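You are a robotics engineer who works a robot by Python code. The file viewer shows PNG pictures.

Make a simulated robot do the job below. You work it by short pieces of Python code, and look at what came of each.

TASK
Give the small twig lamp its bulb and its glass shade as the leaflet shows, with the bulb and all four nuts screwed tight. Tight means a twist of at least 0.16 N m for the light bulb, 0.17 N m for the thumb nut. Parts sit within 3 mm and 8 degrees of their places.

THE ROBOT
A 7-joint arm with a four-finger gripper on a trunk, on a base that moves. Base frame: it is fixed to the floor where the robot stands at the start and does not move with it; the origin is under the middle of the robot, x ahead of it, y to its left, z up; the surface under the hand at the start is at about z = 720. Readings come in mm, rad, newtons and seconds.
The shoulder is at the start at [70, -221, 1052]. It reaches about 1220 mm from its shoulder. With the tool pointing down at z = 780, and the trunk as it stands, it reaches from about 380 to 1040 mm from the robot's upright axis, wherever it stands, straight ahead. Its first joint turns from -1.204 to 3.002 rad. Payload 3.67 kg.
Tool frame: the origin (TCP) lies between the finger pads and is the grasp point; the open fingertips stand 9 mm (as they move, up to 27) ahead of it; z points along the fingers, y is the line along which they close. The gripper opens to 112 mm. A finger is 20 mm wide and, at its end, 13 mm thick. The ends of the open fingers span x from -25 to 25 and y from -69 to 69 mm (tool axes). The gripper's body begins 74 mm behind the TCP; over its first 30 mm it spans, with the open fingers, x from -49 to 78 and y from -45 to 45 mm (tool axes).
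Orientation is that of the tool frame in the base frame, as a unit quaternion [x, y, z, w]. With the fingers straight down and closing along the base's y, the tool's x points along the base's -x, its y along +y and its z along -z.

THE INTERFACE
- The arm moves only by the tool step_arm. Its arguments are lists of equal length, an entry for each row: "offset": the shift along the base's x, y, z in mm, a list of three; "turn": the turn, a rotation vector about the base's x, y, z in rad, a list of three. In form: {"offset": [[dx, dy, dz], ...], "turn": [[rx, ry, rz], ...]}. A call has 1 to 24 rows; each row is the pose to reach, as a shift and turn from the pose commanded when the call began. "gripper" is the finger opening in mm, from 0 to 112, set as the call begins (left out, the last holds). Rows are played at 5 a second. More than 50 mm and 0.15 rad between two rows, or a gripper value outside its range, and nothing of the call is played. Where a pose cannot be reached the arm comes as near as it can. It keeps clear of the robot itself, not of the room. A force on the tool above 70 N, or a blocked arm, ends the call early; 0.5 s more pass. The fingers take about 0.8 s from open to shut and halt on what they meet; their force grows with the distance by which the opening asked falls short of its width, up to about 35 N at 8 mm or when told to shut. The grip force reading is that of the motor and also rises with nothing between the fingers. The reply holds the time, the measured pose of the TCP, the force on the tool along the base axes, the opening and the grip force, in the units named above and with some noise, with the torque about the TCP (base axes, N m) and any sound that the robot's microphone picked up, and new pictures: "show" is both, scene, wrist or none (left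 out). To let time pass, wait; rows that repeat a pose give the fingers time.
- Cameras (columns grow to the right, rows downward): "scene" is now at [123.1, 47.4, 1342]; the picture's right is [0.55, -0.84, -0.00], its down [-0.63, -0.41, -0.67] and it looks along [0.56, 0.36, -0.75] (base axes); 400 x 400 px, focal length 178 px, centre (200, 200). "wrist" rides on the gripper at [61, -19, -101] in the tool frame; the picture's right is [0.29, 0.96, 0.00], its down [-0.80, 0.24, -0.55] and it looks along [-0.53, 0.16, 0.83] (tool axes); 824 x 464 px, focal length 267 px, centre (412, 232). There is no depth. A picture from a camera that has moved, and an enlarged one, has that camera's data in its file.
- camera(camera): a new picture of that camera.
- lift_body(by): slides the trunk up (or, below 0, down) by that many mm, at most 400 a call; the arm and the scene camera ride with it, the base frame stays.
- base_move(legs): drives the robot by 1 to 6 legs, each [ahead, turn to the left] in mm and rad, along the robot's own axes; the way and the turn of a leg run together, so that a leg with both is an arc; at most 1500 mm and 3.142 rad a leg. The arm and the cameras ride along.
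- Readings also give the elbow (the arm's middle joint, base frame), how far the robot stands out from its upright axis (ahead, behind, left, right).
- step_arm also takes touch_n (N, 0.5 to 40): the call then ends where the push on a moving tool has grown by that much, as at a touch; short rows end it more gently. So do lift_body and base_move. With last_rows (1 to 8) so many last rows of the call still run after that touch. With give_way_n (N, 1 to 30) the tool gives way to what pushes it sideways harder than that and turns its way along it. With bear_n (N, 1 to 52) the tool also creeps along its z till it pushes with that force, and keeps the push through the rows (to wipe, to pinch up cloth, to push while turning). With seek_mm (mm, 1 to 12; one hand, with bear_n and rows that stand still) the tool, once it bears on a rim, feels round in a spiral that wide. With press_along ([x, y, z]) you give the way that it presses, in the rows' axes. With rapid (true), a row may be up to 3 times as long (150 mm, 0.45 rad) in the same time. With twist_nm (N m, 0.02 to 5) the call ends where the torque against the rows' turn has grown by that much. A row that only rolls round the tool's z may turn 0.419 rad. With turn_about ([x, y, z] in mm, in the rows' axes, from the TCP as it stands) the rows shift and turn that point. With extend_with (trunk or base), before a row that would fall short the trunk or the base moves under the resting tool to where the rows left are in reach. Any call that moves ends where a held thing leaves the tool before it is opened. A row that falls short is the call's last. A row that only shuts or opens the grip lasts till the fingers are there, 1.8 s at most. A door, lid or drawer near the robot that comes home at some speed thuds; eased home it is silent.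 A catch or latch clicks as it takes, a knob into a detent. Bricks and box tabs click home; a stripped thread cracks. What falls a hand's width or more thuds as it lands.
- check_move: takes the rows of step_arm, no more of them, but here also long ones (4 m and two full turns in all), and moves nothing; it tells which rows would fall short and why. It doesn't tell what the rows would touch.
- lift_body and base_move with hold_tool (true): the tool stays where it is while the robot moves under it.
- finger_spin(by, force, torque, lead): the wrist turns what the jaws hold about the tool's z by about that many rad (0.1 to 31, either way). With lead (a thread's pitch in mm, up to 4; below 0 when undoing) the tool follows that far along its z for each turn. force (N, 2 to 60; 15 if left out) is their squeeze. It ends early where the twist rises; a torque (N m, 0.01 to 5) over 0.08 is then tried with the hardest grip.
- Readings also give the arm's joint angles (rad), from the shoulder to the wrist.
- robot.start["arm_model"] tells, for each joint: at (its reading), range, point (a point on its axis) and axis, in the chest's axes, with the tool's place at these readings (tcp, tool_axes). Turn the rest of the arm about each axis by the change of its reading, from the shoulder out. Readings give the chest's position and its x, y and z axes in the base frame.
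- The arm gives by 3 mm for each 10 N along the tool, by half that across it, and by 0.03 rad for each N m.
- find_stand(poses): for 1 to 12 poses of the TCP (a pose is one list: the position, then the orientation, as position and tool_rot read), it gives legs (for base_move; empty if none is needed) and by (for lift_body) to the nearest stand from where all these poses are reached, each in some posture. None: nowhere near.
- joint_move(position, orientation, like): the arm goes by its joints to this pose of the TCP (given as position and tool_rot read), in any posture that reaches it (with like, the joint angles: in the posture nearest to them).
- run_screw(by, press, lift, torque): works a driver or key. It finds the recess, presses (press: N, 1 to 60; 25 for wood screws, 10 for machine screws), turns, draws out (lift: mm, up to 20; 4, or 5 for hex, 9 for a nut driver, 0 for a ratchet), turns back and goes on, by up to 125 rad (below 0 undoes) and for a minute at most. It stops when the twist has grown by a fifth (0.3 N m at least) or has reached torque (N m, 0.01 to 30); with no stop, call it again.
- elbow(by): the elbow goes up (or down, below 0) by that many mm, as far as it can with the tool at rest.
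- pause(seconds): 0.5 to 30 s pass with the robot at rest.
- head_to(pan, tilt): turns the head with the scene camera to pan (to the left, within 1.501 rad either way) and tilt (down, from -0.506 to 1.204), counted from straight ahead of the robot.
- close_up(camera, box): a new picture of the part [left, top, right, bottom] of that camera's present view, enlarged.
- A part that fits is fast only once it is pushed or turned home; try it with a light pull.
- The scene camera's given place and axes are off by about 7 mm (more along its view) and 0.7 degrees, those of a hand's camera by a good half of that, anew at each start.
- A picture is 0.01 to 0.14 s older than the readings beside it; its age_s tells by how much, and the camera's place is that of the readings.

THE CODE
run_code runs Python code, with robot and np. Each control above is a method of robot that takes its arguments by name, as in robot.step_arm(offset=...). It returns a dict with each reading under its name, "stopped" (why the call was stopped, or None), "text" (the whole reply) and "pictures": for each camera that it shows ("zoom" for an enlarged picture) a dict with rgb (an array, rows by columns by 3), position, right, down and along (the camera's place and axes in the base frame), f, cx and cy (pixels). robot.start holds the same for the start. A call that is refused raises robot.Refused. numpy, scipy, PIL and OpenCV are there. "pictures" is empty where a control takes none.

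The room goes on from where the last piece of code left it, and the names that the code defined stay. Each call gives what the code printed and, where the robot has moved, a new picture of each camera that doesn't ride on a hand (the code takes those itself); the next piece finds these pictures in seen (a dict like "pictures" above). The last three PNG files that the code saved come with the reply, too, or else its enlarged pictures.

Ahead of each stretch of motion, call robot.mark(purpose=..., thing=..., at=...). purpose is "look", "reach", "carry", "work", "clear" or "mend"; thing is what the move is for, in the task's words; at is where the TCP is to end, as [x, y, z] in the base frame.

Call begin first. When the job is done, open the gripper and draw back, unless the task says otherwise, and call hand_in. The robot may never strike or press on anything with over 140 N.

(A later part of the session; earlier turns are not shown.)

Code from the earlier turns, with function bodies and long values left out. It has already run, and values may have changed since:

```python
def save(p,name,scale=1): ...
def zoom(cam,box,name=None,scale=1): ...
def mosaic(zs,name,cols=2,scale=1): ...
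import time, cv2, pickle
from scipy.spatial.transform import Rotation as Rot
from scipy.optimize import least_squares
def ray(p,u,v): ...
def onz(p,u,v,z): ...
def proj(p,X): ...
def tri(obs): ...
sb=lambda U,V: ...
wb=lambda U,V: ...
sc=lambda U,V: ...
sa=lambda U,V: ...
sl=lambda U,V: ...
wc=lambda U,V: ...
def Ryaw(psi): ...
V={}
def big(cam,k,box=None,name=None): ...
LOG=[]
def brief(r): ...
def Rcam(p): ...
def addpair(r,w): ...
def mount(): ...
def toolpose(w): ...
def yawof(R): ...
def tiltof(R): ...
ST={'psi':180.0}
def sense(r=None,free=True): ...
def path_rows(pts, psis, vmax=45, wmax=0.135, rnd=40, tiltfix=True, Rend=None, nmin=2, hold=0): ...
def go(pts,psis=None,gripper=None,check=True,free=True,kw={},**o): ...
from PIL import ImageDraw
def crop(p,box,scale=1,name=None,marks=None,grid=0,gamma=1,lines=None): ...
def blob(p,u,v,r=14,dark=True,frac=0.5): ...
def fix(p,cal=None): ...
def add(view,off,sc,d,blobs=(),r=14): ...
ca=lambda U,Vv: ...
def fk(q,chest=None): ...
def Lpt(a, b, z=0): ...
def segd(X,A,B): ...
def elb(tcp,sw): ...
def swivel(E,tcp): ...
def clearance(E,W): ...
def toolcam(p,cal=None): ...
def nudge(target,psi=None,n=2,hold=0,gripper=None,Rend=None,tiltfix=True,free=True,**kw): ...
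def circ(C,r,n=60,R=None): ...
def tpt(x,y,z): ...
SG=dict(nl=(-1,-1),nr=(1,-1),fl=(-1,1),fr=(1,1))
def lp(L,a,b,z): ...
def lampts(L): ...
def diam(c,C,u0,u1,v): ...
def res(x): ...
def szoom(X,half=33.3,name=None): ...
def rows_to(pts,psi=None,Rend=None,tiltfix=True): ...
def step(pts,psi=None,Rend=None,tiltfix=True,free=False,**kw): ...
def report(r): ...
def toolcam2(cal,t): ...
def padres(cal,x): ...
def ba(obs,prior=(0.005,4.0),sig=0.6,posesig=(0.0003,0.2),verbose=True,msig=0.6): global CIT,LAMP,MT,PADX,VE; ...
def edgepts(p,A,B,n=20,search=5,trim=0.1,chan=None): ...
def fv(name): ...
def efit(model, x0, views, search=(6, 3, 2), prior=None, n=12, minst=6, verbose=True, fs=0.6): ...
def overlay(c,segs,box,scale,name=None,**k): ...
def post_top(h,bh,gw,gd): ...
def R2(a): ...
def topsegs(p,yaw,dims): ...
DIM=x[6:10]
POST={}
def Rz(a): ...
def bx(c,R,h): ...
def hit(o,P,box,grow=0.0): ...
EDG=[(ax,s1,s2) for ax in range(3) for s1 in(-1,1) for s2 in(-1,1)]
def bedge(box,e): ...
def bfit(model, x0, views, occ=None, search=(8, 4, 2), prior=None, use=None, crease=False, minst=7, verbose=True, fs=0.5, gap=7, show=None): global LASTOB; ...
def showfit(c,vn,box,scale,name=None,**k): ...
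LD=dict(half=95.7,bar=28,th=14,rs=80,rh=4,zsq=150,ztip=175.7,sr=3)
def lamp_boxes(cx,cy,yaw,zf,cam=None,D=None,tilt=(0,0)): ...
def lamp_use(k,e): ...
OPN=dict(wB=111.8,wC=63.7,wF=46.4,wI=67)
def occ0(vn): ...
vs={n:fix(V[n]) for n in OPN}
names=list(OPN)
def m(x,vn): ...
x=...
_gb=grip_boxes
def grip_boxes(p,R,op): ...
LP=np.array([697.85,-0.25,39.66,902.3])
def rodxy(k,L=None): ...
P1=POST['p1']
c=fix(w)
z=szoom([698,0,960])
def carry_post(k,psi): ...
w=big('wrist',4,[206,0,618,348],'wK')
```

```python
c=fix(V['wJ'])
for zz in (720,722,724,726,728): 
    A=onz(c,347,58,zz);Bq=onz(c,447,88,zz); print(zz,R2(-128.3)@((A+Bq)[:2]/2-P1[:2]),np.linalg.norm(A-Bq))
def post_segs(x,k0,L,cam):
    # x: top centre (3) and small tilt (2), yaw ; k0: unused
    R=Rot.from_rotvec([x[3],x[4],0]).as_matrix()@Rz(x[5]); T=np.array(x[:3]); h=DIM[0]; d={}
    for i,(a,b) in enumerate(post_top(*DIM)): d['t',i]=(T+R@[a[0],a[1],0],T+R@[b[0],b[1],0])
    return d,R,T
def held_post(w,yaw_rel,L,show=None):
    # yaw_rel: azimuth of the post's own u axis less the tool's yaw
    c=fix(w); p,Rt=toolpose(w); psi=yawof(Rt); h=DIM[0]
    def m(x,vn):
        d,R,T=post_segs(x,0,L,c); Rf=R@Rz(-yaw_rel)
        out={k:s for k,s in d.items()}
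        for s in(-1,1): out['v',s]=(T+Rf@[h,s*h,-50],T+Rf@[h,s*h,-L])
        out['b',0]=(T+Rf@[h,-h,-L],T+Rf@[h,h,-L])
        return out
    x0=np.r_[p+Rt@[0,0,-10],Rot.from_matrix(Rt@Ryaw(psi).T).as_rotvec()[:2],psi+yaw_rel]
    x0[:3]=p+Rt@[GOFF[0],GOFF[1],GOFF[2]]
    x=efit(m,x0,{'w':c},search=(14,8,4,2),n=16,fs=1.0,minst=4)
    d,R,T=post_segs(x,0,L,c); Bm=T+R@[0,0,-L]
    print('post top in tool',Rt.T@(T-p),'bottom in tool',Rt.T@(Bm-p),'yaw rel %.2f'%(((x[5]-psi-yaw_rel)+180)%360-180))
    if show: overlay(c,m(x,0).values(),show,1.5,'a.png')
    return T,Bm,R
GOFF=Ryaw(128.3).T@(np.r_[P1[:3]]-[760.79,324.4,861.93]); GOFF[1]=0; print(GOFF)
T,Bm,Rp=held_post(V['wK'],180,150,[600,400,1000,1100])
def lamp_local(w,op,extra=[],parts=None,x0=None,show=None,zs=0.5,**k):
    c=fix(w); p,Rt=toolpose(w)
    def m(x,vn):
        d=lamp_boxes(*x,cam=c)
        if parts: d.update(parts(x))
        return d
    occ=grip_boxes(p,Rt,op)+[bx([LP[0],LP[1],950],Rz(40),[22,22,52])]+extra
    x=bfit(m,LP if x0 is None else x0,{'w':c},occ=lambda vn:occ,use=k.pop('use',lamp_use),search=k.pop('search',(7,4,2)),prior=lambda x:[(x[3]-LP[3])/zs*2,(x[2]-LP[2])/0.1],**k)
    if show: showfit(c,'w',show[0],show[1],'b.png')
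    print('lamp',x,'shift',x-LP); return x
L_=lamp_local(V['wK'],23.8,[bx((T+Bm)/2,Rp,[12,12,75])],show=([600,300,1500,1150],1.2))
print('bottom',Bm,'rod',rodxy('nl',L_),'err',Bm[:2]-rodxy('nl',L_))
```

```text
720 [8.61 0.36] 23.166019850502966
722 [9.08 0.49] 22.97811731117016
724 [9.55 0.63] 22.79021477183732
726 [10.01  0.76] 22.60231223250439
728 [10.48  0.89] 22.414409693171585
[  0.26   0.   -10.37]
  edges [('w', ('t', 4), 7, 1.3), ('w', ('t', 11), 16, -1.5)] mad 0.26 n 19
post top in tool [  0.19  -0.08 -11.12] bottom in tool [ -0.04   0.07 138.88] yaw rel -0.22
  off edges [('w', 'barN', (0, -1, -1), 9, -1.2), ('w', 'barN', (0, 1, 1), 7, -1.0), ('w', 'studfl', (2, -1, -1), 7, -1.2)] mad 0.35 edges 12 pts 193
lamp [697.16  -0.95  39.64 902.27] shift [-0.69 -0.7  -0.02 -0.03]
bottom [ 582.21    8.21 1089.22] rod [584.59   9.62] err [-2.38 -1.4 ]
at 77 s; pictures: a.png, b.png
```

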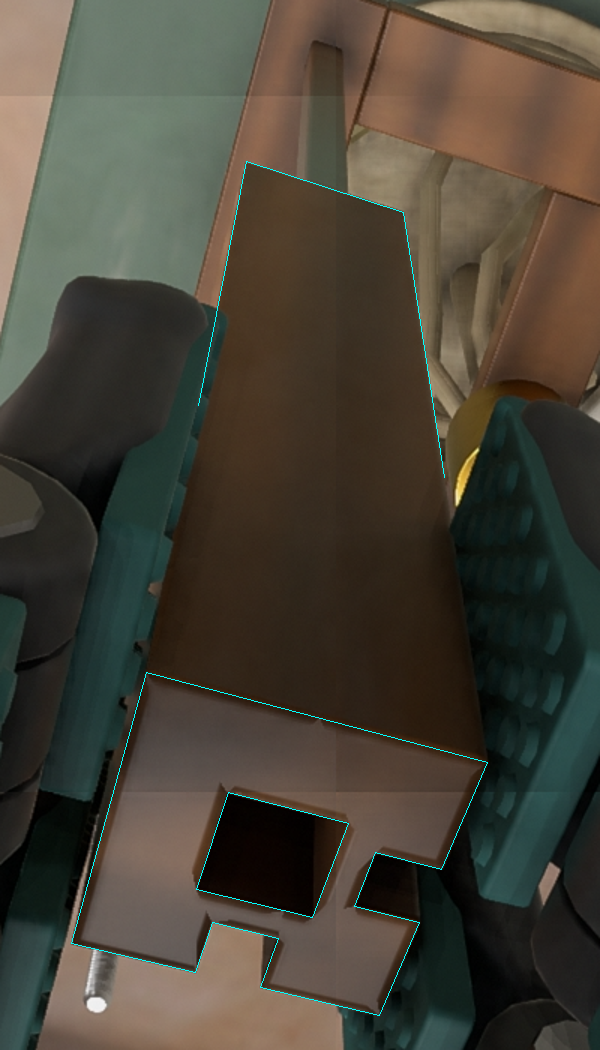

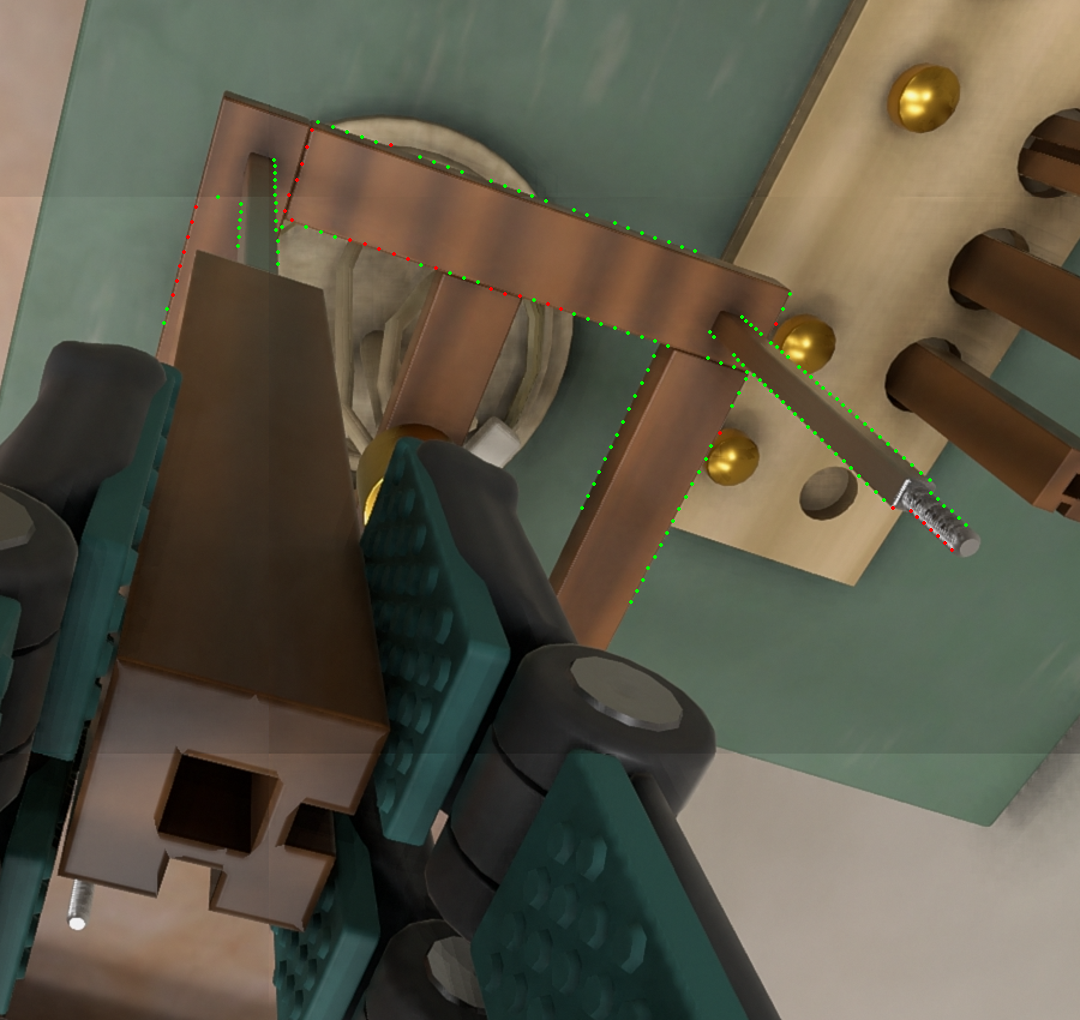

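```python
Rt=ST['R']; BT=Rt.T@(Bm-ST['p']); tgt=rodxy('nl',L_)
def berr(): return (ST['p']+ST['R']@BT)[:2]-tgt
e=berr(); p=ST['p'].copy()
step([[p[0]-e[0]*0.7,p[1]-e[1]*0.7,p[2]-3],[p[0]-e[0],p[1]-e[1],p[2]-8]],tiltfix=False,free=True)
print('bottom err',berr(),'z',(ST['p']+ST['R']@BT)[2])
```

```text
t 78.3 | p [ 585.38    9.68 1220.17] psi 129.87 tilt [-0.17  0.11] | rd [587.9, 9.7, 1220.6] F [0.3, 0.8, -0.7] T [-0.02, 0.02, 0.01] open 23.8 gf 33.7
    q [ 2.75  1.32  0.72  2.36  1.96  1.62 -0.67] elbow [ 565. -470. 1402.] 
bottom err [0.46 0.34] z 1081.2897949491298
at 78 s; pictures: scene
```

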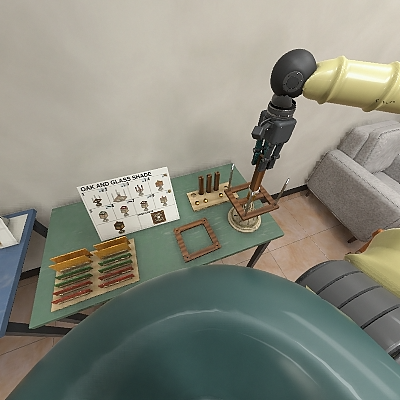

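```python
e=berr(); p=ST['p'].copy()
r=step([[p[0]-e[0]*0.7,p[1]-e[1]*0.7,p[2]-4*k] for k in range(1,12)],tiltfix=False,touch_n=4)
print('bottom err',berr(),'z',(ST['p']+ST['R']@BT)[2])
```

```text
t 80.9 | p [ 586.73   10.35 1175.17] psi 129.91 tilt [-0.15 -0.03] | rd [588.4, 10.1, 1175.9] F [-0.6, 0.0, 1.1] T [-0.13, 0.17, -0.01] open 23.8 gf 34.3
    q [ 2.64  1.36  0.74  2.39  1.86  1.59 -0.65] elbow [ 574. -468. 1380.] 
bottom err [1.85 0.67] z 1036.2919644743295
at 81 s; pictures: scene
```

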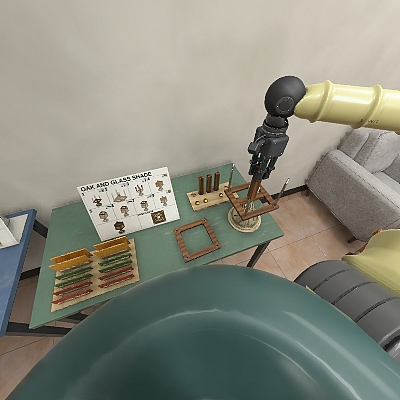

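```python
p=ST['p'].copy(); zend=902.3+BT[2]
zs=np.linspace(p[2],zend+8,11)[1:]
r=step([[p[0]-1.3*(k+1)/10,p[1]-0.6*(k+1)/10,z] for k,z in enumerate(zs)],tiltfix=False,give_way_n=3)
print('bottom err',berr(),'z',(ST['p']+ST['R']@BT)[2]); save(ST['w'],'a.png')
```

```text
t 83.3 | p [ 585.91    9.79 1049.94] psi 129.81 tilt [0.27 0.15] | rd [586.3, 9.4, 1050.5] F [2.0, 1.1, -0.8] T [0.0, 0.02, -0.02] open 23.8 gf 34.1
    q [ 2.47  1.38  0.61  2.44  1.6   1.4  -0.62] elbow [ 584. -464. 1350.] 
bottom err [2.05 0.55] z 911.0666999128838
at 83 s; pictures: scene, a.png
```

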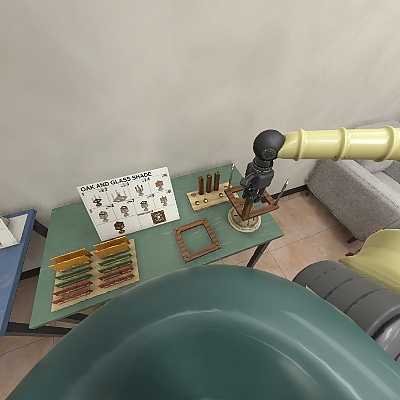

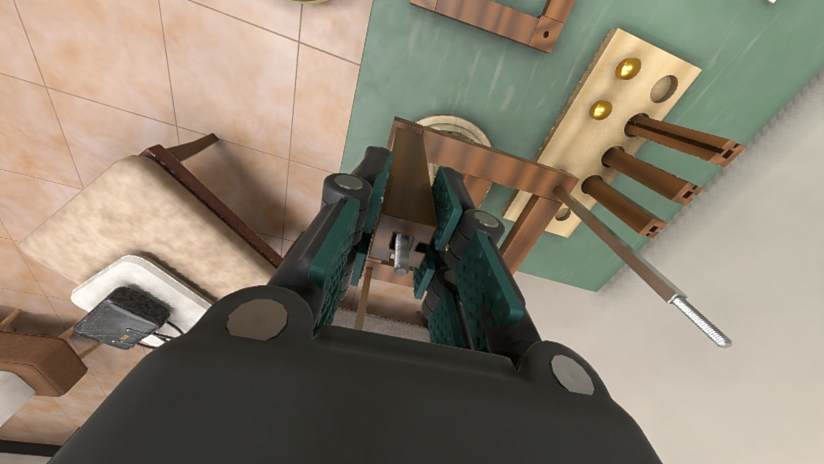

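```python
p=ST['p'].copy()
r=step([[p[0]+0.2,p[1]+0.1,p[2]-k] for k in (3,5.5,7.5,9.5,11.5,13.5)],tiltfix=False,touch_n=4)
print('bottom z',(ST['p']+ST['R']@BT)[2])
sw=swivel(np.array(r['elbow']),ST['p']); print('swivel',sw,[round(clearance(*elb(np.r_[POST[k][:2],862],sw))) for k in POST])
z=szoom(np.r_[rodxy('nl'),980]); crop(z,[50,50,350,350],3,'a.png')
```

```text
t 84.8 | p [ 584.64   10.26 1043.07] psi 129.91 tilt [0.25 0.08] | rd [586.8, 10.1, 1043.4] F [-0.6, 0.8, 0.6] T [-0.02, -0.05, -0.03] open 23.8 gf 34.2
    q [ 2.45  1.37  0.6   2.43  1.59  1.39 -0.62] elbow [ 587. -462. 1351.] ["stopped in row 5: the force on the tool changed by as much as was asked; the commanded pose now lies on the row's line, as far along as the tool got"]
bottom z 904.1907893251193
swivel 79.36231376266161 [65, 70, 86, 68]
at 85 s; pictures: scene, a.png
```

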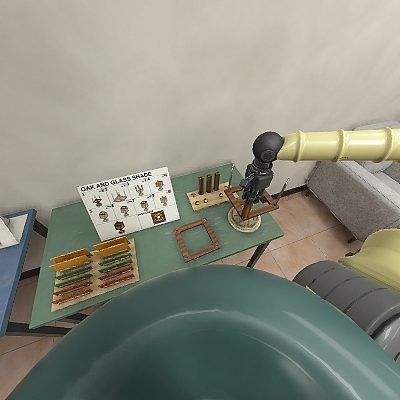

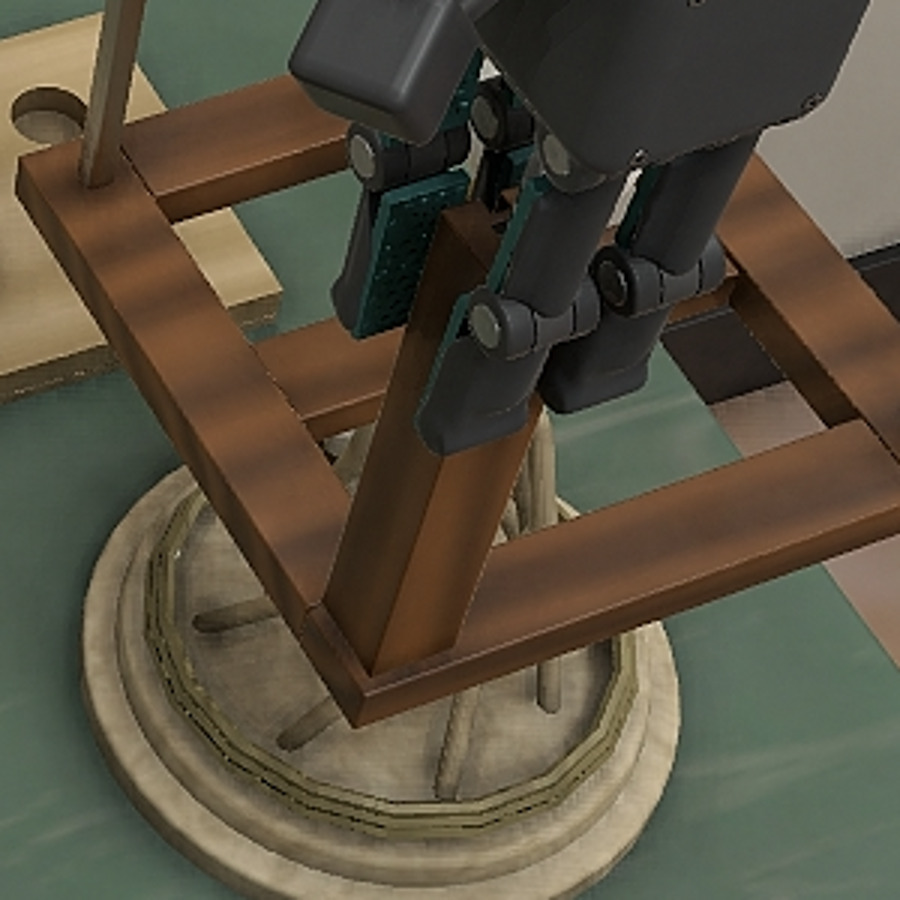

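```python
# keep track of the commanded pose, so that one pose's tracking error is not carried into the next move
TR=dict(sum=np.zeros(3),R=np.eye(3),b=[],e=[])
_step=robot.step_arm
def sa_(**k):
    r=_step(**k); LOG.append(r)
    if r['stopped'] or any(n in k for n in('give_way_n','bear_n','extend_with')): TR['b']=[]; TR['e']=TR['e'][-1:] if 'give_way_n' not in k else []
    if not r['stopped']:
        TR['sum']=TR['sum']+k['offset'][-1]; TR['R']=Rot.from_rotvec(k['turn'][-1]).as_matrix()@TR['R']
    return r
def track():
    TR['b'].append(ST['p']-TR['sum']); TR['e'].append(TR['R'].T@ST['R']); TR['b']=TR['b'][-8:]; TR['e']=TR['e'][-8:]
def cmd():
    if not TR['b'] or not TR['e']: track()
    return TR['sum']+np.mean(TR['b'],0),TR['R']@Rot.from_matrix(TR['e']).mean().as_matrix()
def finish(r,free=False):
    sense(r,False); track(); report(r); return r
def go(pts,psis=None,gripper=None,check=True,kw={},**o):
    if np.ndim(pts)==1: pts=[pts]
    keep=dict(ST); cp,cR=cmd(); y=yawof(cR); y+=360*round((ST['psi']-y)/360); ST.update(p=cp,R=cR,psi=y)
    try:
        if psis is None: psis=ST['psi']
        if np.ndim(psis)==0:
            P=np.array([ST['p']]+[np.array(p,float) for p in pts]); c=np.cumsum(np.linalg.norm(np.diff(P,axis=0),axis=1))+1e-9
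            psis=list(ST['psi']+(psis-ST['psi'])*c/c[-1])
        off,turn=path_rows(pts,psis,**o)
    finally: ST.update(keep)
    if check and max(np.linalg.norm(x) for x in off)>60:
        idx=np.unique(np.linspace(0,len(off)-1,min(24,len(off))).round().astype(int))
        c=robot.check_move(offset=[off[i] for i in idx],turn=[turn[i] for i in idx])
        if 'every row is in reach' not in c['text']: raise RuntimeError(c['text'])
    k=dict(kw)
    if gripper is not None: k['gripper']=gripper
    if len(off)>24:
        m=len(off)//2; o1,t1=off[:m],turn[:m]
        r=sa_(offset=o1,turn=t1,**k)
        if r['stopped']: return finish(r)
        R1=Rot.from_rotvec(t1[-1])
        off=[[float(v) for v in np.array(x)-o1[-1]] for x in off[m:]]; turn=[[float(v) for v in (Rot.from_rotvec(x)*R1.inv()).as_rotvec()] for x in turn[m:]]
    r=sa_(offset=off,turn=turn,**k); ST['psi']=psis[-1]
    return finish(r)
def rel(offs,turns=None,**k):
    offs=[[float(v) for v in o] for o in offs]
    turns=[[0.,0.,0.]]*len(offs) if turns is None else [[float(v) for v in t] for t in turns]
    return finish(sa_(offset=offs,turn=turns,**k))
def grip(op): return rel([[0,0,0]],gripper=op)
def pick_post(k,psi=128.3):
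    P=POST[k]; p=ST['p'].copy()
    robot.mark(purpose='reach',thing='post',at=[P[0],P[1],862])
    go([[p[0],p[1],1140],[P[0]-0.25*(P[0]-p[0]),P[1]-0.25*(P[1]-p[1]),1140],[P[0],P[1],1060],[P[0],P[1],862]],[ST['psi'],psi+0.2*(ST['psi']-psi),psi,psi],rnd=[28,50,60])
    print('swivel %.0f clear %.0f'%(swivel(np.array(ST['r']['elbow']),ST['p']),clearance(np.array(ST['r']['elbow']),ST['p']+[0,0,221])))
    w=big('wrist',4,[309,200,515,316]); c=fix(w)
    x=efit(lambda x,vn:topsegs(np.r_[x[:2],872.4],x[2],DIM),np.r_[P[:2],P[3]],{'w':c},search=(12,6,3),fs=1.0,minst=4)
    d=ST['R'].T@(np.r_[x[:2],872.4]-ST['p']); print('post',x,'in tool',d)
    overlay(c,topsegs(np.r_[x[:2],872.4],x[2],DIM).values(),[100,0,700,464],1,'a.png')
    return x,d
robot.mark(purpose='clear',thing='post',at=[ST['p'][0],ST['p'][1],1130])
grip(44)
x,d=pick_post('p2')
```

```text
t 85.6 | p [ 584.39    9.9  1043.23] psi 129.91 tilt [0.22 0.1 ] | rd [586.5, 9.7, 1043.6] F [0.5, 0.4, -0.7] T [0.01, 0.04, -0.01] open 44.4 gf 0.0
    q [ 2.46  1.37  0.6   2.43  1.59  1.39 -0.62] elbow [ 588. -463. 1352.] ['mean force: [0.01, -0.03, 0.47]']
t 89.2 | p [788.71 283.81 862.26] psi 128.08 tilt [-0.09 -0.08] | rd [792.1, 285.0, 863.1] F [-0.5, 0.8, 0.6] T [0.0, 0.01, 0.05] open 44.4 gf 0.0
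    q [ 1.83  0.65  0.76  1.59  1.82  0.94 -0.79] elbow [ 707. -102. 1361.] 
swivel 54 clear 109
  edges [('w', 5, 12, -2.6), ('w', 6, 12, 1.0), ('w', 10, 12, 1.0), ('w', 11, 12, 1.2)] mad 0.47 n 16
post [789.6  283.71 128.52] in tool [ -0.63   0.62 -10.14]
at 89 s; pictures: scene, a.png
```

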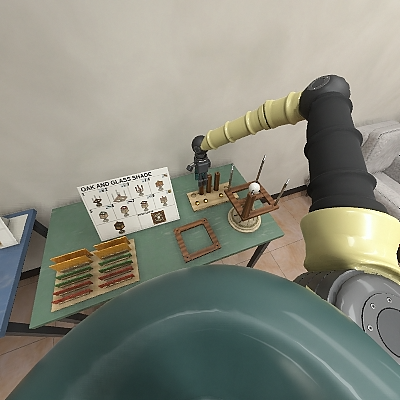

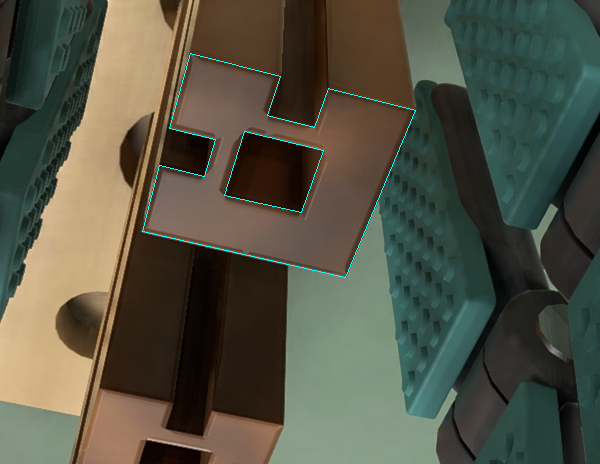

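```python
def carry_post(k,psi):
    p=ST['p']; t=rodxy(k); zt=1078+140+11
    robot.mark(purpose='carry',thing='post',at=[t[0],t[1],1042])
    d=t-p[:2]; d/=np.linalg.norm(d); mid=p[:2]+d*30
    return go([[p[0],p[1],p[2]+175],[mid[0],mid[1],zt+14],[t[0],t[1],zt+14],[t[0],t[1],zt]],[ST['psi'],ST['psi']+0.2*(psi-ST['psi']),psi,psi],rnd=[30,80,14])
DONE=[]
def post_parts(x):
    R=Rz(x[2]-90); return {'post'+k:bx(np.r_[rodxy(k,x),x[3]+75],R,[11.9,11.9,75]) for k in DONE}
def use2(k,e):
    if k.startswith('post'): return True
    if k.startswith('rod') and k[3:] in DONE: return False
    return lamp_use(k,e)
def aim_post(k,yaw_rel,d):
    global GOFF,BT,tgt
    GOFF=np.array([d[0],0,d[2]-0.7])
    w=big('wrist',4,[206,0,618,348],'wK')
    T,Bm,Rp=held_post(w,yaw_rel,150,[600,400,1000,1100])
    L_=lamp_local(w,23.8,[bx((T+Bm)/2,Rp,[12,12,75])],parts=post_parts,use=use2,show=([0,0,1648,1200],0.7))
    BT=ST['R'].T@(Bm-ST['p']); tgt=rodxy(k,L_); print('bottom',Bm,'rod',tgt,'err',berr())
DONE=['nl']
grip(16); carry_post('fr',129.66); aim_post('fr',0,d)
```

```text
t 90.4 | p [788.51 283.9  862.28] psi 128.09 tilt [-0.15 -0.04] | rd [791.8, 285.2, 863.1] F [0.3, -0.2, 0.3] T [0.0, 0.0, -0.02] open 23.9 gf 34.3
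    q [ 1.83  0.65  0.77  1.59  1.82  0.94 -0.79] elbow [ 707. -102. 1361.] ['mean force: [0.14, 0.01, -0.12]']
t 94.1 | p [ 811.9   -12.01 1228.9 ] psi 129.61 tilt [-0.01 -0.03] | rd [813.5, -11.4, 1229.3] F [-0.6, 0.1, -0.4] T [0.01, -0.01, 0.04] open 23.9 gf 34.3
    q [ 2.56  1.26  0.75  1.87  1.85  1.63 -1.1 ] elbow [ 591. -437. 1412.] 
  edges [('w', ('t', 10), 13, 1.0), ('w', ('t', 11), 16, -1.2)] mad 0.25 n 19
post top in tool [  0.42  -0.18 -11.17] bottom in tool [ -0.18   0.5  138.83] yaw rel 0.21
  off edges [('w', 'barF', (0, 1, 1), 30, 1.4), ('w', 'rodnr', (2, 1, 1), 33, 1.0)] mad 0.32 edges 12 pts 239
lamp [697.08  -1.76  39.64 903.65] shift [-0.77 -1.51 -0.02  1.35]
bottom [ 812.37  -11.91 1090.07] rod [809.65 -12.33] err [2.72 0.42]
at 94 s; pictures: scene, a.png, b.png
```

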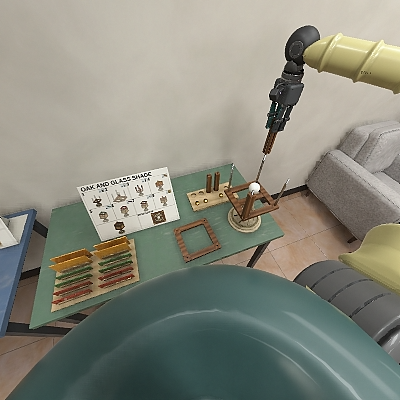

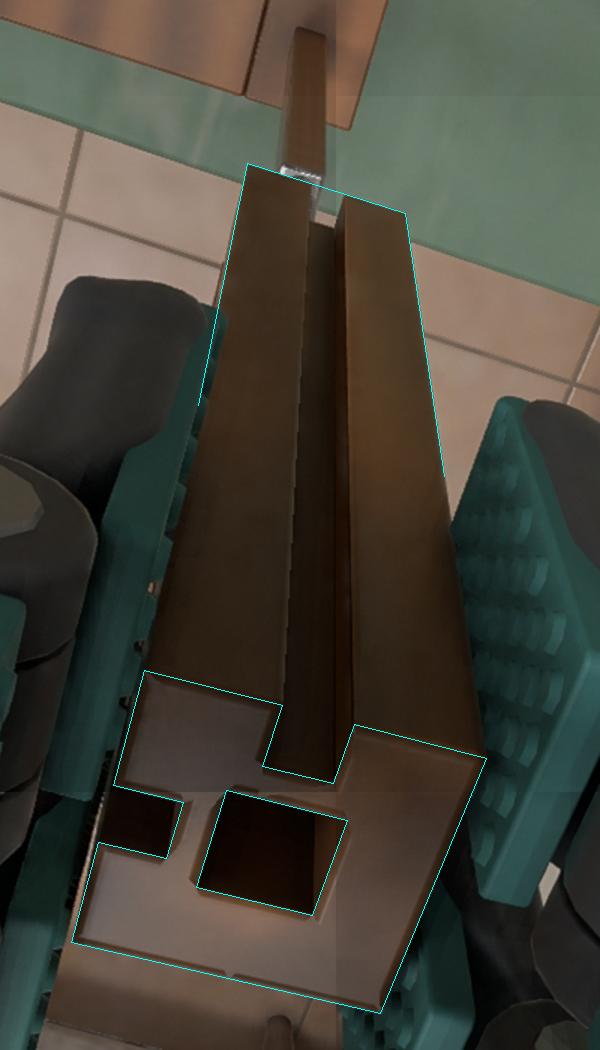

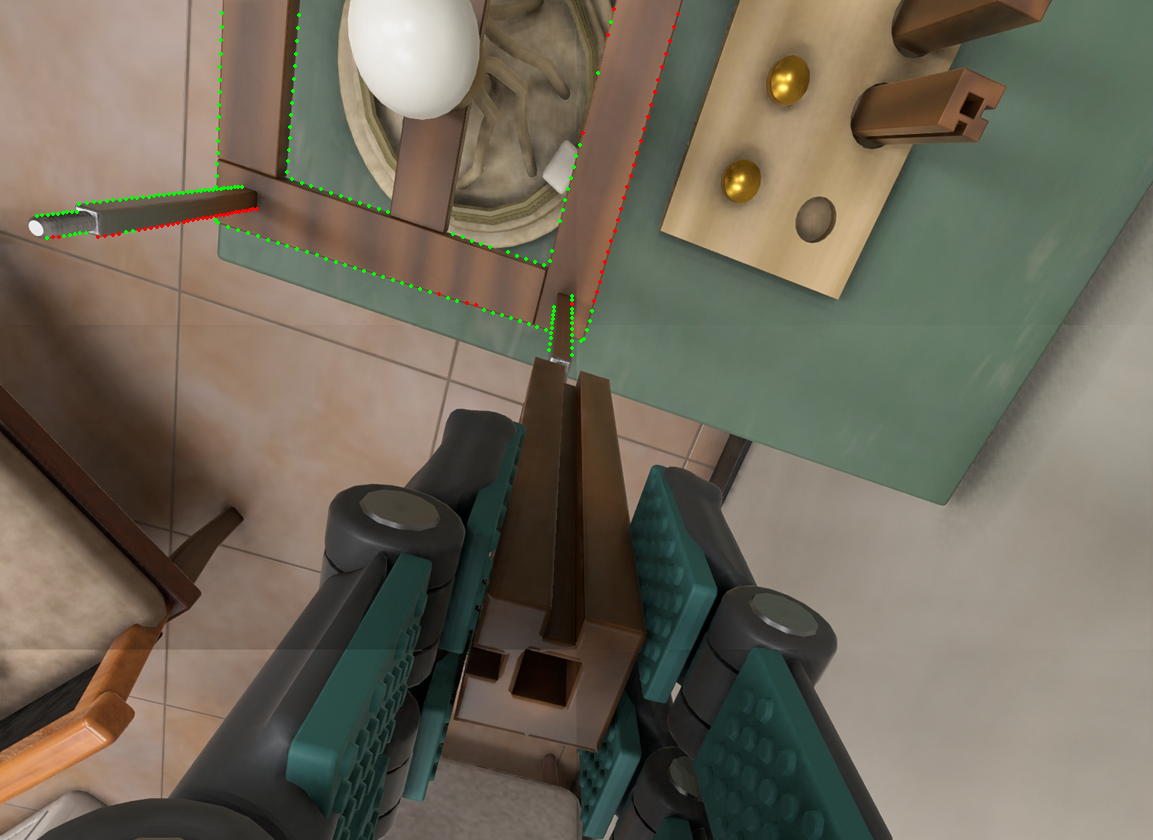

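```python
def thread_post():
    e=berr(); zb=(ST['p']+ST['R']@BT)[2]; D=zb-1040
    offs=[[-e[0]*0.7,-e[1]*0.7,-3],[-e[0],-e[1],-6.5]]+[[-e[0],-e[1],-z] for z in np.linspace(10.5,D,int(np.ceil((D-10.5)/4.5))+1)]
    r=rel(offs,touch_n=4); print('bottom err',berr(),'z',(ST['p']+ST['R']@BT)[2]); return r
def slide_post():
    p=ST['p'].copy(); D=p[2]-(902.3+BT[2]); e=(p[:2]-tgt)*0.5
    zs=np.r_[np.linspace(0,D-12,10)[1:],D-5,D-1.5,D+0.3]
    r=rel([[-e[0]*z/D,-e[1]*z/D,-z] for z in zs],give_way_n=3); print('bottom z',(ST['p']+ST['R']@BT)[2]); return r
r=thread_post()
```

```text
t 96.8 | p [ 809.56  -10.75 1177.9 ] psi 129.67 tilt [ 0.17 -0.08] | rd [811.9, -10.5, 1178.7] F [-0.2, -0.4, -0.5] T [-0.1, -0.07, 0.01] open 23.9 gf 34.2
    q [ 2.51  1.29  0.72  1.9   1.81  1.56 -1.08] elbow [ 593. -439. 1397.] 
bottom err [0.83 1.56] z 1039.0736699671852
at 97 s; pictures: scene
```

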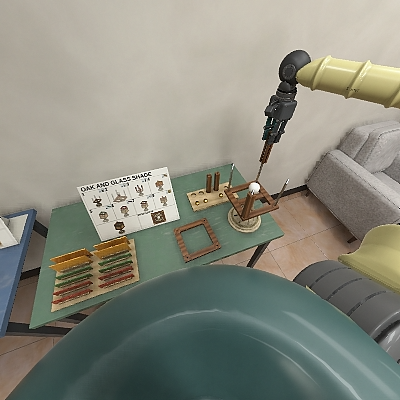

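```python
r=slide_post()
z=szoom(np.r_[rodxy('fr'),950]); crop(z,[50,50,350,350],2.5,'a.png')
```

```text
t 99.5 | p [ 810.    -11.05 1043.08] psi 129.66 tilt [ 0.09 -0.02] | rd [812.0, -11.8, 1043.4] F [1.1, 1.9, 4.6] T [-0.03, 0.05, 0.03] open 23.9 gf 34.5
    q [ 2.36  1.3   0.63  1.93  1.69  1.34 -1.07] elbow [ 606. -431. 1370.] 
bottom z 904.2533065056584
at 100 s; pictures: scene, a.png
```

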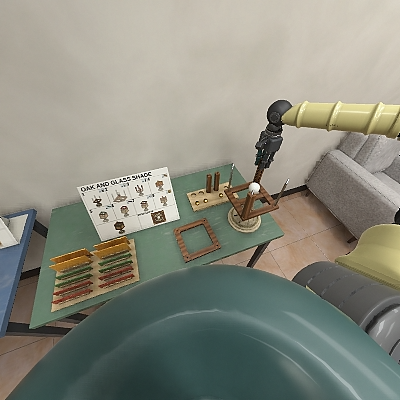

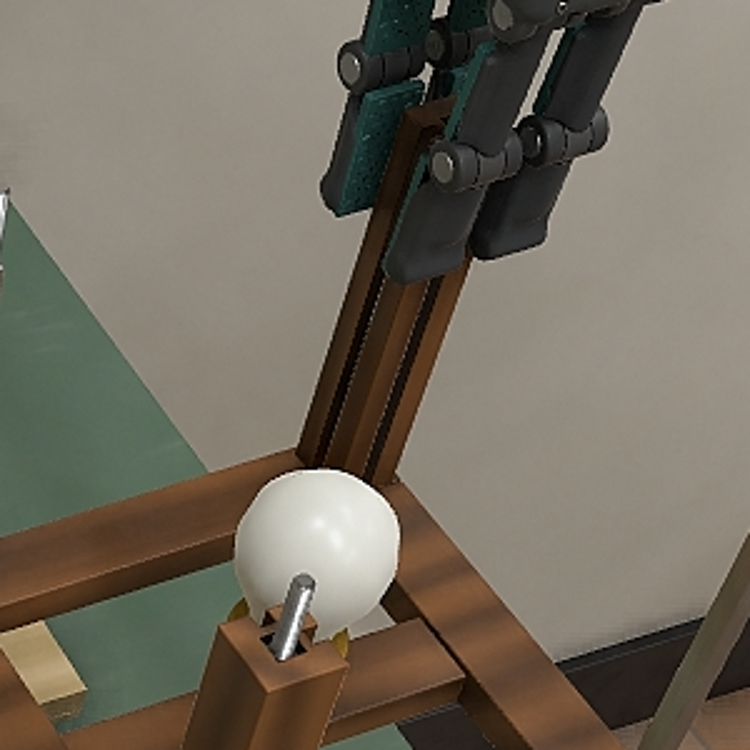

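```python
DONE=['nl','fr']
robot.mark(purpose='clear',thing='post',at=[ST['p'][0],ST['p'][1],1130])
grip(44)
x,d=pick_post('p3')
```

```text
t 100.7 | p [ 810.83  -11.27 1042.93] psi 129.67 tilt [-0.01  0.07] | rd [812.5, -11.9, 1043.2] F [0.1, -0.5, 0.1] T [-0.02, 0.01, 0.01] open 44.2 gf 0.1
    q [ 2.36  1.3   0.63  1.93  1.7   1.34 -1.07] elbow [ 607. -434. 1369.] ['mean force: [0.06, -0.2, -0.19]']
t 103.9 | p [820.2  244.99 861.34] psi 128.16 tilt [-0.07  0.15] | rd [822.1, 243.7, 861.9] F [0.0, -0.9, -0.3] T [-0.04, 0.0, 0.02] open 44.2 gf 0.0
    q [ 1.84  0.71  0.74  1.58  1.82  0.94 -0.87] elbow [ 704. -132. 1360.] 
swivel 53 clear 108
  edges [('w', 0, 12, 0.9), ('w', 4, 8, 0.8), ('w', 5, 12, 1.2), ('w', 6, 12, 1.0), ('w', 8, 9, 1.1), ('w', 10, 12, -2.2), ('w', 11, 12, 2.2), ('w', 15, 12, 1.3)] mad 0.71 n 16
post [822.48 244.85  38.79] in tool [ -1.48   1.71 -11.07]
at 104 s; pictures: scene, a.png
```

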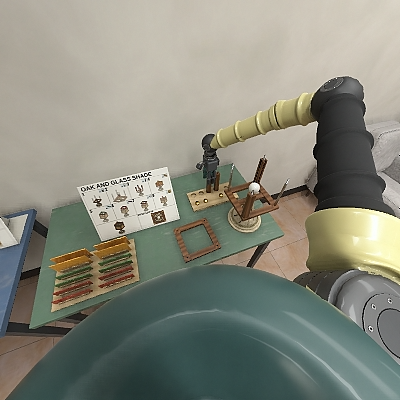

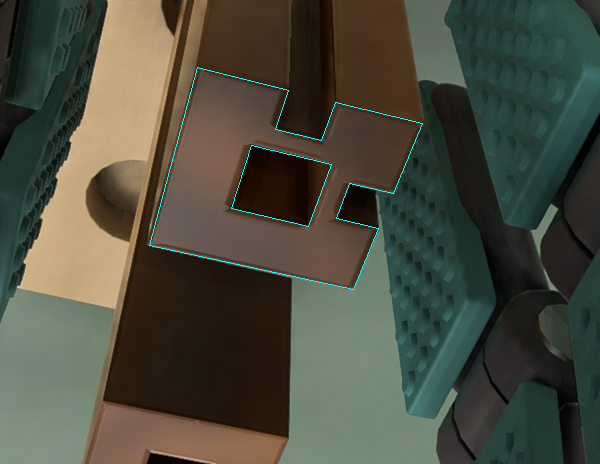

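```python
def close_post(d,op=16):
    v=ST['R']@[0.4*d[0],0.7*d[1],0] if max(abs(d[0])/2,abs(d[1]))>0.9 else np.zeros(3)
    return rel([v,v,v,v] if v.any() else [v],gripper=op)
close_post(d); carry_post('nr',129.66); aim_post('nr',-90,np.array([0.3,0,-11]))
```

```text
t 105.1 | p [820.42 246.38 860.89] psi 128.09 tilt [-0.26 -0.05] | rd [823.8, 245.0, 861.1] F [0.6, 0.1, 0.2] T [-0.09, 0.09, -0.03] open 24.0 gf 33.8
    q [ 1.84  0.71  0.74  1.57  1.83  0.94 -0.88] elbow [ 706. -130. 1359.] ['mean force: [0.19, -0.06, 0.68]']
t 109.2 | p [ 686.42 -110.94 1228.35] psi 129.65 tilt [ 0.1  -0.12] | rd [688.4, -111.7, 1228.9] F [-0.4, 0.6, -0.4] T [-0.02, 0.0, -0.01] open 24.0 gf 34.7
    q [ 2.73  1.63  0.85  2.19  1.78  1.96 -0.97] elbow [ 534. -528. 1263.] 
  edges [('w', ('t', 2), 8, -0.8), ('w', ('t', 3), 7, -1.4), ('w', ('t', 7), 7, -1.2), ('w', ('t', 8), 9, -0.8), ('w', ('t', 11), 16, -0.9), ('w', ('t', 12), 15, 1.4), ('w', ('t', 13), 11, 1.4), ('w', ('t', 14), 16, 1.2), ('w', ('t', 15), 12, 0.9), ('w', ('v', 1), 11, -1.3)] mad 0.81 n 19
post top in tool [-2.84  0.3  -8.13] bottom in tool [ -1.34   1.85 141.85] yaw rel 0.23
  off edges [('w', 'barN', (0, -1, 1), 23, -1.6), ('w', 'rodfl', (2, 1, 1), 21, -1.5), ('w', 'studfr', (2, -1, 1), 6, -1.6), ('w', 'postfr', (0, -1, -1), 9, 1.1)] mad 0.30 edges 20 pts 332
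lamp [698.37   0.45  39.57 903.51] shift [ 0.52  0.7  -0.09  1.21]
bottom [ 688.93 -111.09 1086.5 ] rod [ 687.67 -112.11] err [1.26 1.01]
at 109 s; pictures: scene, a.png, b.png
```

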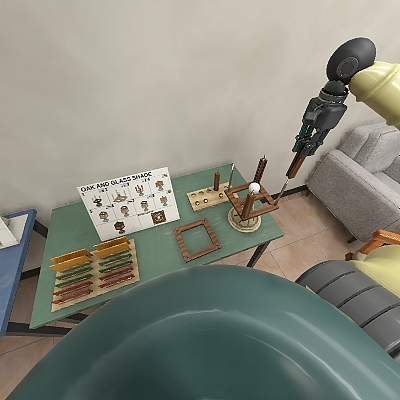

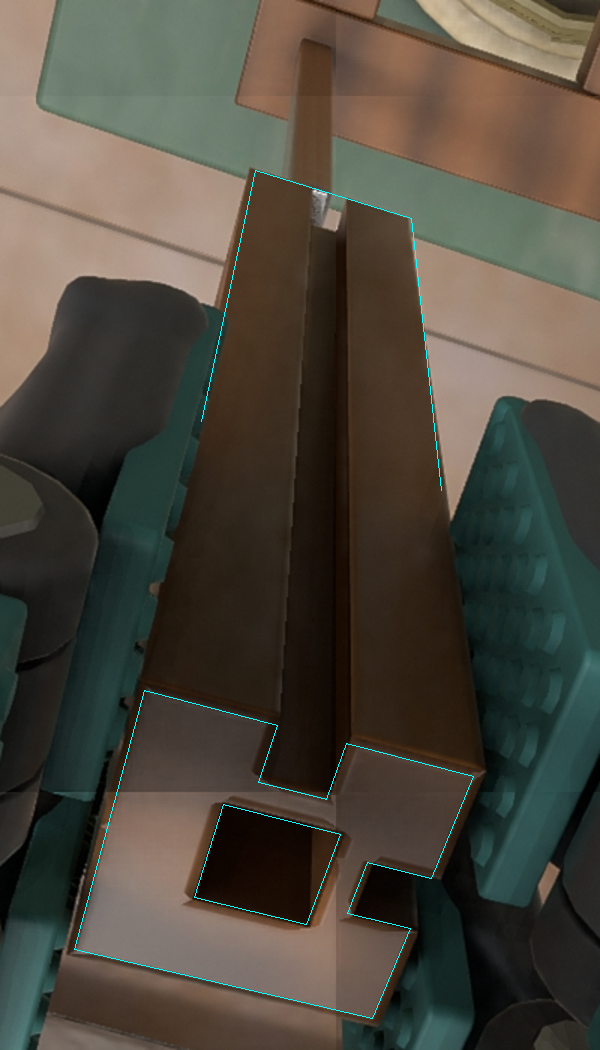

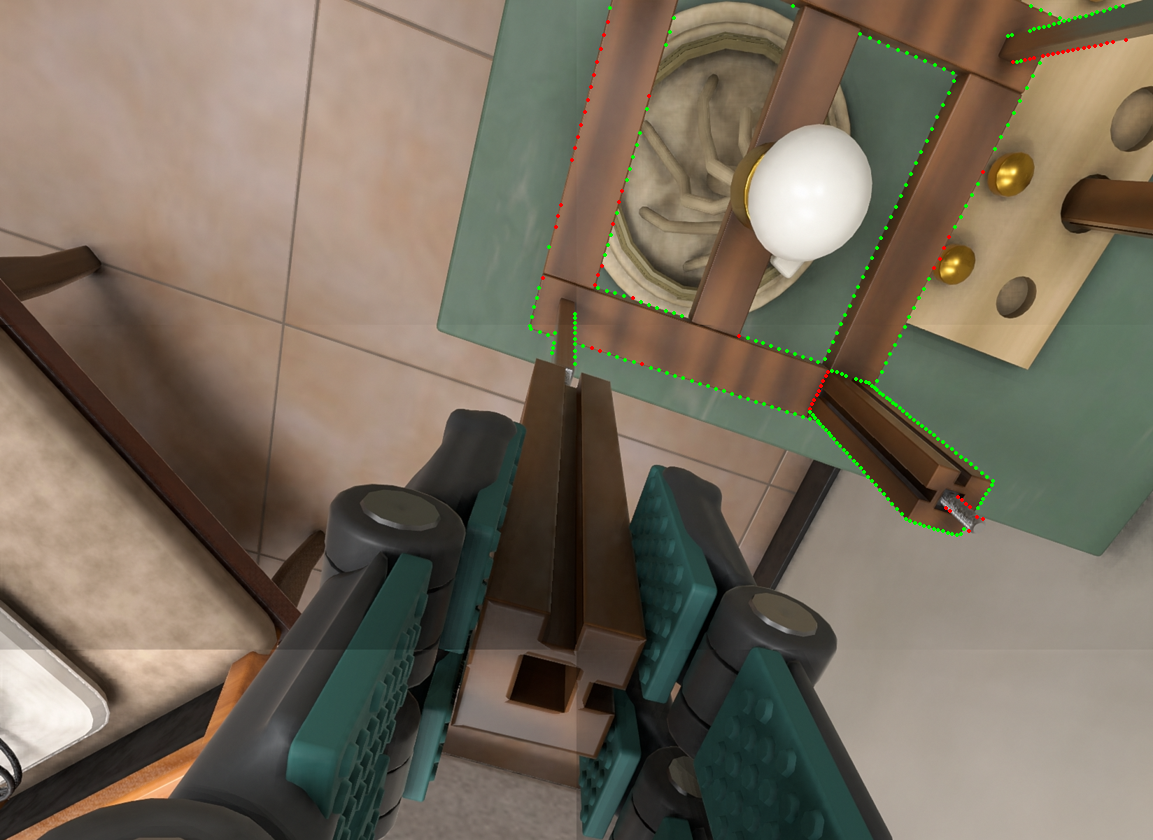

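```python
def held_post(w,yaw_rel,L,show=None):
    c=fix(w); p,Rt=toolpose(w); psi=yawof(Rt); h=DIM[0]
    def m(x,vn):
        d,R,T=post_segs(x,0,L,c); Rf=R@Rz(-yaw_rel); out=dict(d)
        for s in(-1,1): out['v',s]=(T+Rf@[h,s*h,-70],T+Rf@[h,s*h,-L])
        for s in(-1,1): out['b',s]=(T+Rf@[h,s*3.5,-L],T+Rf@[h,s*h,-L])
        return out
    def pri(x):
        d,R,T=post_segs(x,0,L,c); a=Rt.T@(T-p); b=Rt.T@(T+R@[0,0,-L]-p)
        return [a[1]/0.15,b[1]/0.8]
    best=None
    for dx in(-1,0,1):
        for dz in(-1.5,0,1.5):
            x0=np.r_[p+Rt@(GOFF+[dx+0.6*dz*-1,0,dz]),Rot.from_matrix(Rt@Ryaw(psi).T).as_rotvec()[:2],psi+yaw_rel]
            x=efit(m,x0,{'w':c},search=(8,4,2),n=12,fs=1.0,minst=3,verbose=False,prior=pri)
            sc=sum(np.minimum(edgepts(c,proj(c,A),proj(c,Bq),10,1.0)[1],25).mean() for A,Bq in m(x,0).values())
            if best is None or sc>best[0]: best=(sc,x)
    x=best[1]; d,R,T=post_segs(x,0,L,c); Bm=T+R@[0,0,-L]
    print('score %.0f post top in tool'%best[0],Rt.T@(T-p),'bottom in tool',Rt.T@(Bm-p),'yaw rel %.2f'%(((x[5]-psi-yaw_rel)+180)%360-180))
    if show: overlay(c,m(x,0).values(),show,1.5,'a.png')
    return T,Bm,R
GOFF=np.array([-0.3,0,-12.3])
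T,Bm,Rp=held_post(V['wK'],-90,150,[600,400,1000,1100])
BT=ST['R'].T@(Bm-ST['p']); print(berr())
```

```text
score 389 post top in tool [ -0.05  -0.26 -12.14] bottom in tool [ -0.4    0.9  137.85] yaw rel 0.27
[-0.08  1.13]
at 109 s; pictures: a.png
```

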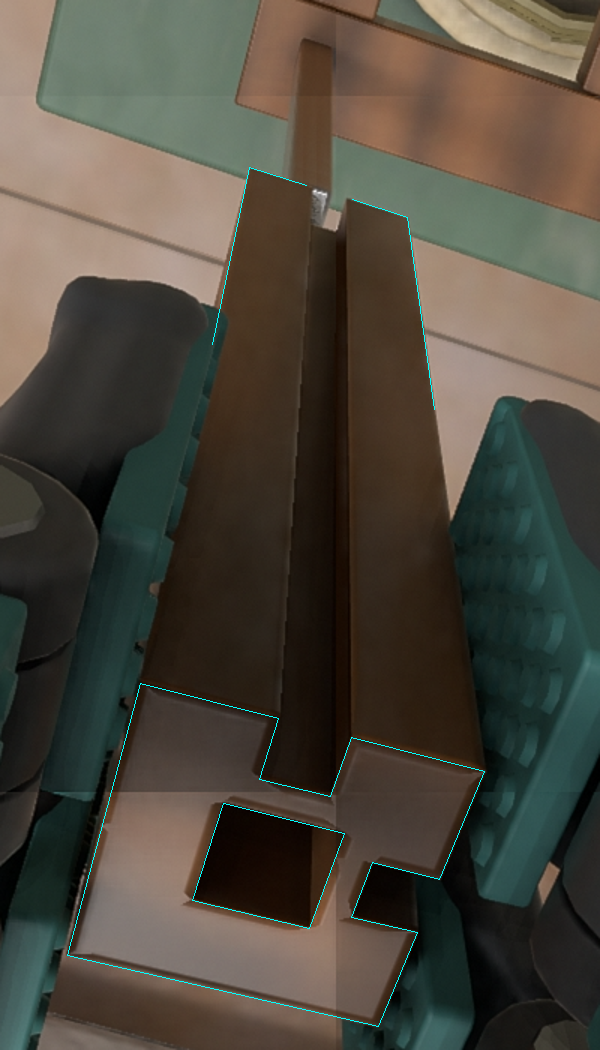

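```python
def slide_post():
    p=ST['p'].copy(); D=p[2]-(903.7+BT[2]); e=(p[:2]-tgt)*0.5
    zs=np.r_[np.linspace(0,D-12,10)[1:],D-5,D-1.5,D+0.3]
    r=rel([[-e[0]*z/D,-e[1]*z/D,-z] for z in zs],give_way_n=3); print('bottom z',(ST['p']+ST['R']@BT)[2]); return r
r=thread_post()
if not r['stopped'] and np.abs(r['ft_force']).max()<4: r=slide_post()
save(ST['w'],'a.png')
```

```text
t 112.0 | p [ 687.   -113.83 1176.72] psi 129.68 tilt [-0.27  0.2 ] | rd [689.6, -114.6, 1176.7] F [-0.8, 1.9, -0.6] T [0.17, 0.13, -0.01] open 24.0 gf 33.7
    q [ 2.56  1.68  0.92  2.22  1.71  1.9  -1.  ] elbow [ 517. -537. 1241.] 
bottom err [-0.37 -0.97] z 1038.8670509587475
t 114.8 | p [ 686.11 -113.61 1041.85] psi 129.52 tilt [-0.03 -0.15] | rd [690.3, -113.5, 1042.1] F [-1.7, 2.0, -0.6] T [0.0, 0.0, -0.02] open 24.0 gf 34.3
    q [ 2.44  1.75  0.76  2.25  1.49  1.7  -1.03] elbow [ 493. -550. 1207.] 
bottom z 903.9974100354275
at 115 s; pictures: scene, a.png
```

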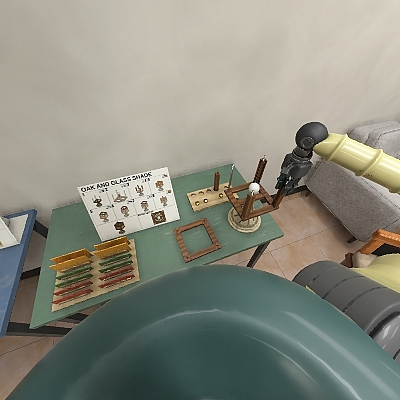

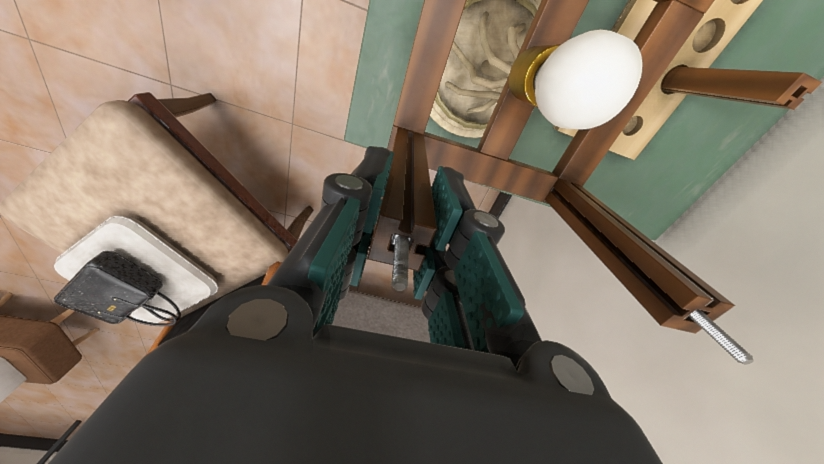

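```python
def jac(q):
    P,R=fk(q); J=np.zeros((6,7))
    for i in range(7):
        d=np.zeros(7); d[i]=1e-4; P2,R2_=fk(q+d)
        J[:3,i]=(P2[-1]-P[-1])/1e-4/1000; J[3:,i]=Rot.from_matrix(R2_@R.T).as_rotvec()/1e-4
    return J,P,R
def simik(q,pts,psis,psi0,n=25):
    q=np.array(q,float); p0=fk(q)[0][-1]; out=[]
    for p1,ps1 in zip(pts,psis):
        for t in np.linspace(0,1,n+1)[1:]:
            pt=p0+t*(np.array(p1)-p0); Rt=Ryaw(psi0+t*(ps1-psi0))
            for it in range(2):
                J,P,R=jac(q); e=np.r_[(pt-P[-1])/1000,Rot.from_matrix(Rt@R.T).as_rotvec()]
                q=q+np.linalg.pinv(J)@e
            P,_=fk(q); out.append((q.copy(),P))
        p0=np.array(p1,float); psi0=ps1
    return out
for q0,p in (([2.46,1.37,0.6,2.43,1.59,1.39,-0.62],POST['p2']),([2.36,1.3,0.63,1.93,1.7,1.34,-1.07],POST['p3']),(ST['r']['joint angles'],POST['p4'])):
    s=fk(np.array(q0))[0][-1]
    o=simik(q0,[[s[0],s[1],1140],[p[0],p[1],1120],[p[0],p[1],862]],[129,128,128],129,10); q,P=o[-1]
    print(q,P[3],'swivel %.0f'%swivel(P[3],P[-1]),'clear',min(clearance(P[3],P[5]) for q,P in o))
```

```text
[ 1.84  0.65  0.76  1.6   1.81  0.93 -0.79] [ 706.82  -98.13 1364.05] swivel 53 clear 110.88901000915517
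[ 1.84  0.71  0.74  1.58  1.82  0.93 -0.86] [ 708.22 -131.81 1361.5 ] swivel 53 clear 110.30333368087318
[ 1.82  0.8   0.79  1.56  1.79  0.98 -0.94] [ 708.89 -172.16 1345.17] swivel 56 clear 119.28749866648236
at 115 s; pictures: none, as the robot has not moved
```

```python
DONE=['nl','fr','nr']
robot.mark(purpose='clear',thing='post',at=[ST['p'][0],ST['p'][1],1130])
grip(44)
x,d=pick_post('p4')
```

```text
t 115.4 | p [ 688.37 -113.02 1041.02] psi 129.61 tilt [-0.03 -0.09] | rd [688.9, -114.1, 1041.5] F [0.3, 0.9, -0.1] T [-0.06, 0.0, -0.01] open 44.2 gf 0.1
    q [ 2.44  1.75  0.76  2.25  1.49  1.7  -1.03] elbow [ 495. -549. 1208.] ['mean force: [-0.83, 1.04, -0.08]']
t 119.2 | p [852.93 205.43 861.69] psi 128.56 tilt [ 0.09 -0.03] | rd [855.6, 204.9, 861.6] F [-0.4, 0.2, -0.8] T [-0.03, -0.03, 0.02] open 44.2 gf 0.0
    q [ 1.81  0.8   0.8   1.55  1.78  0.99 -0.95] elbow [ 710. -173. 1342.] 
swivel 57 clear 117
  edges [('w', 0, 12, 1.8), ('w', 4, 6, 1.5), ('w', 6, 12, 0.7), ('w', 10, 12, 0.9), ('w', 11, 12, -2.2)] mad 0.56 n 16
post [852.91 205.52 -51.79] in tool [  0.07   0.04 -10.71]
at 119 s; pictures: scene, a.png
```

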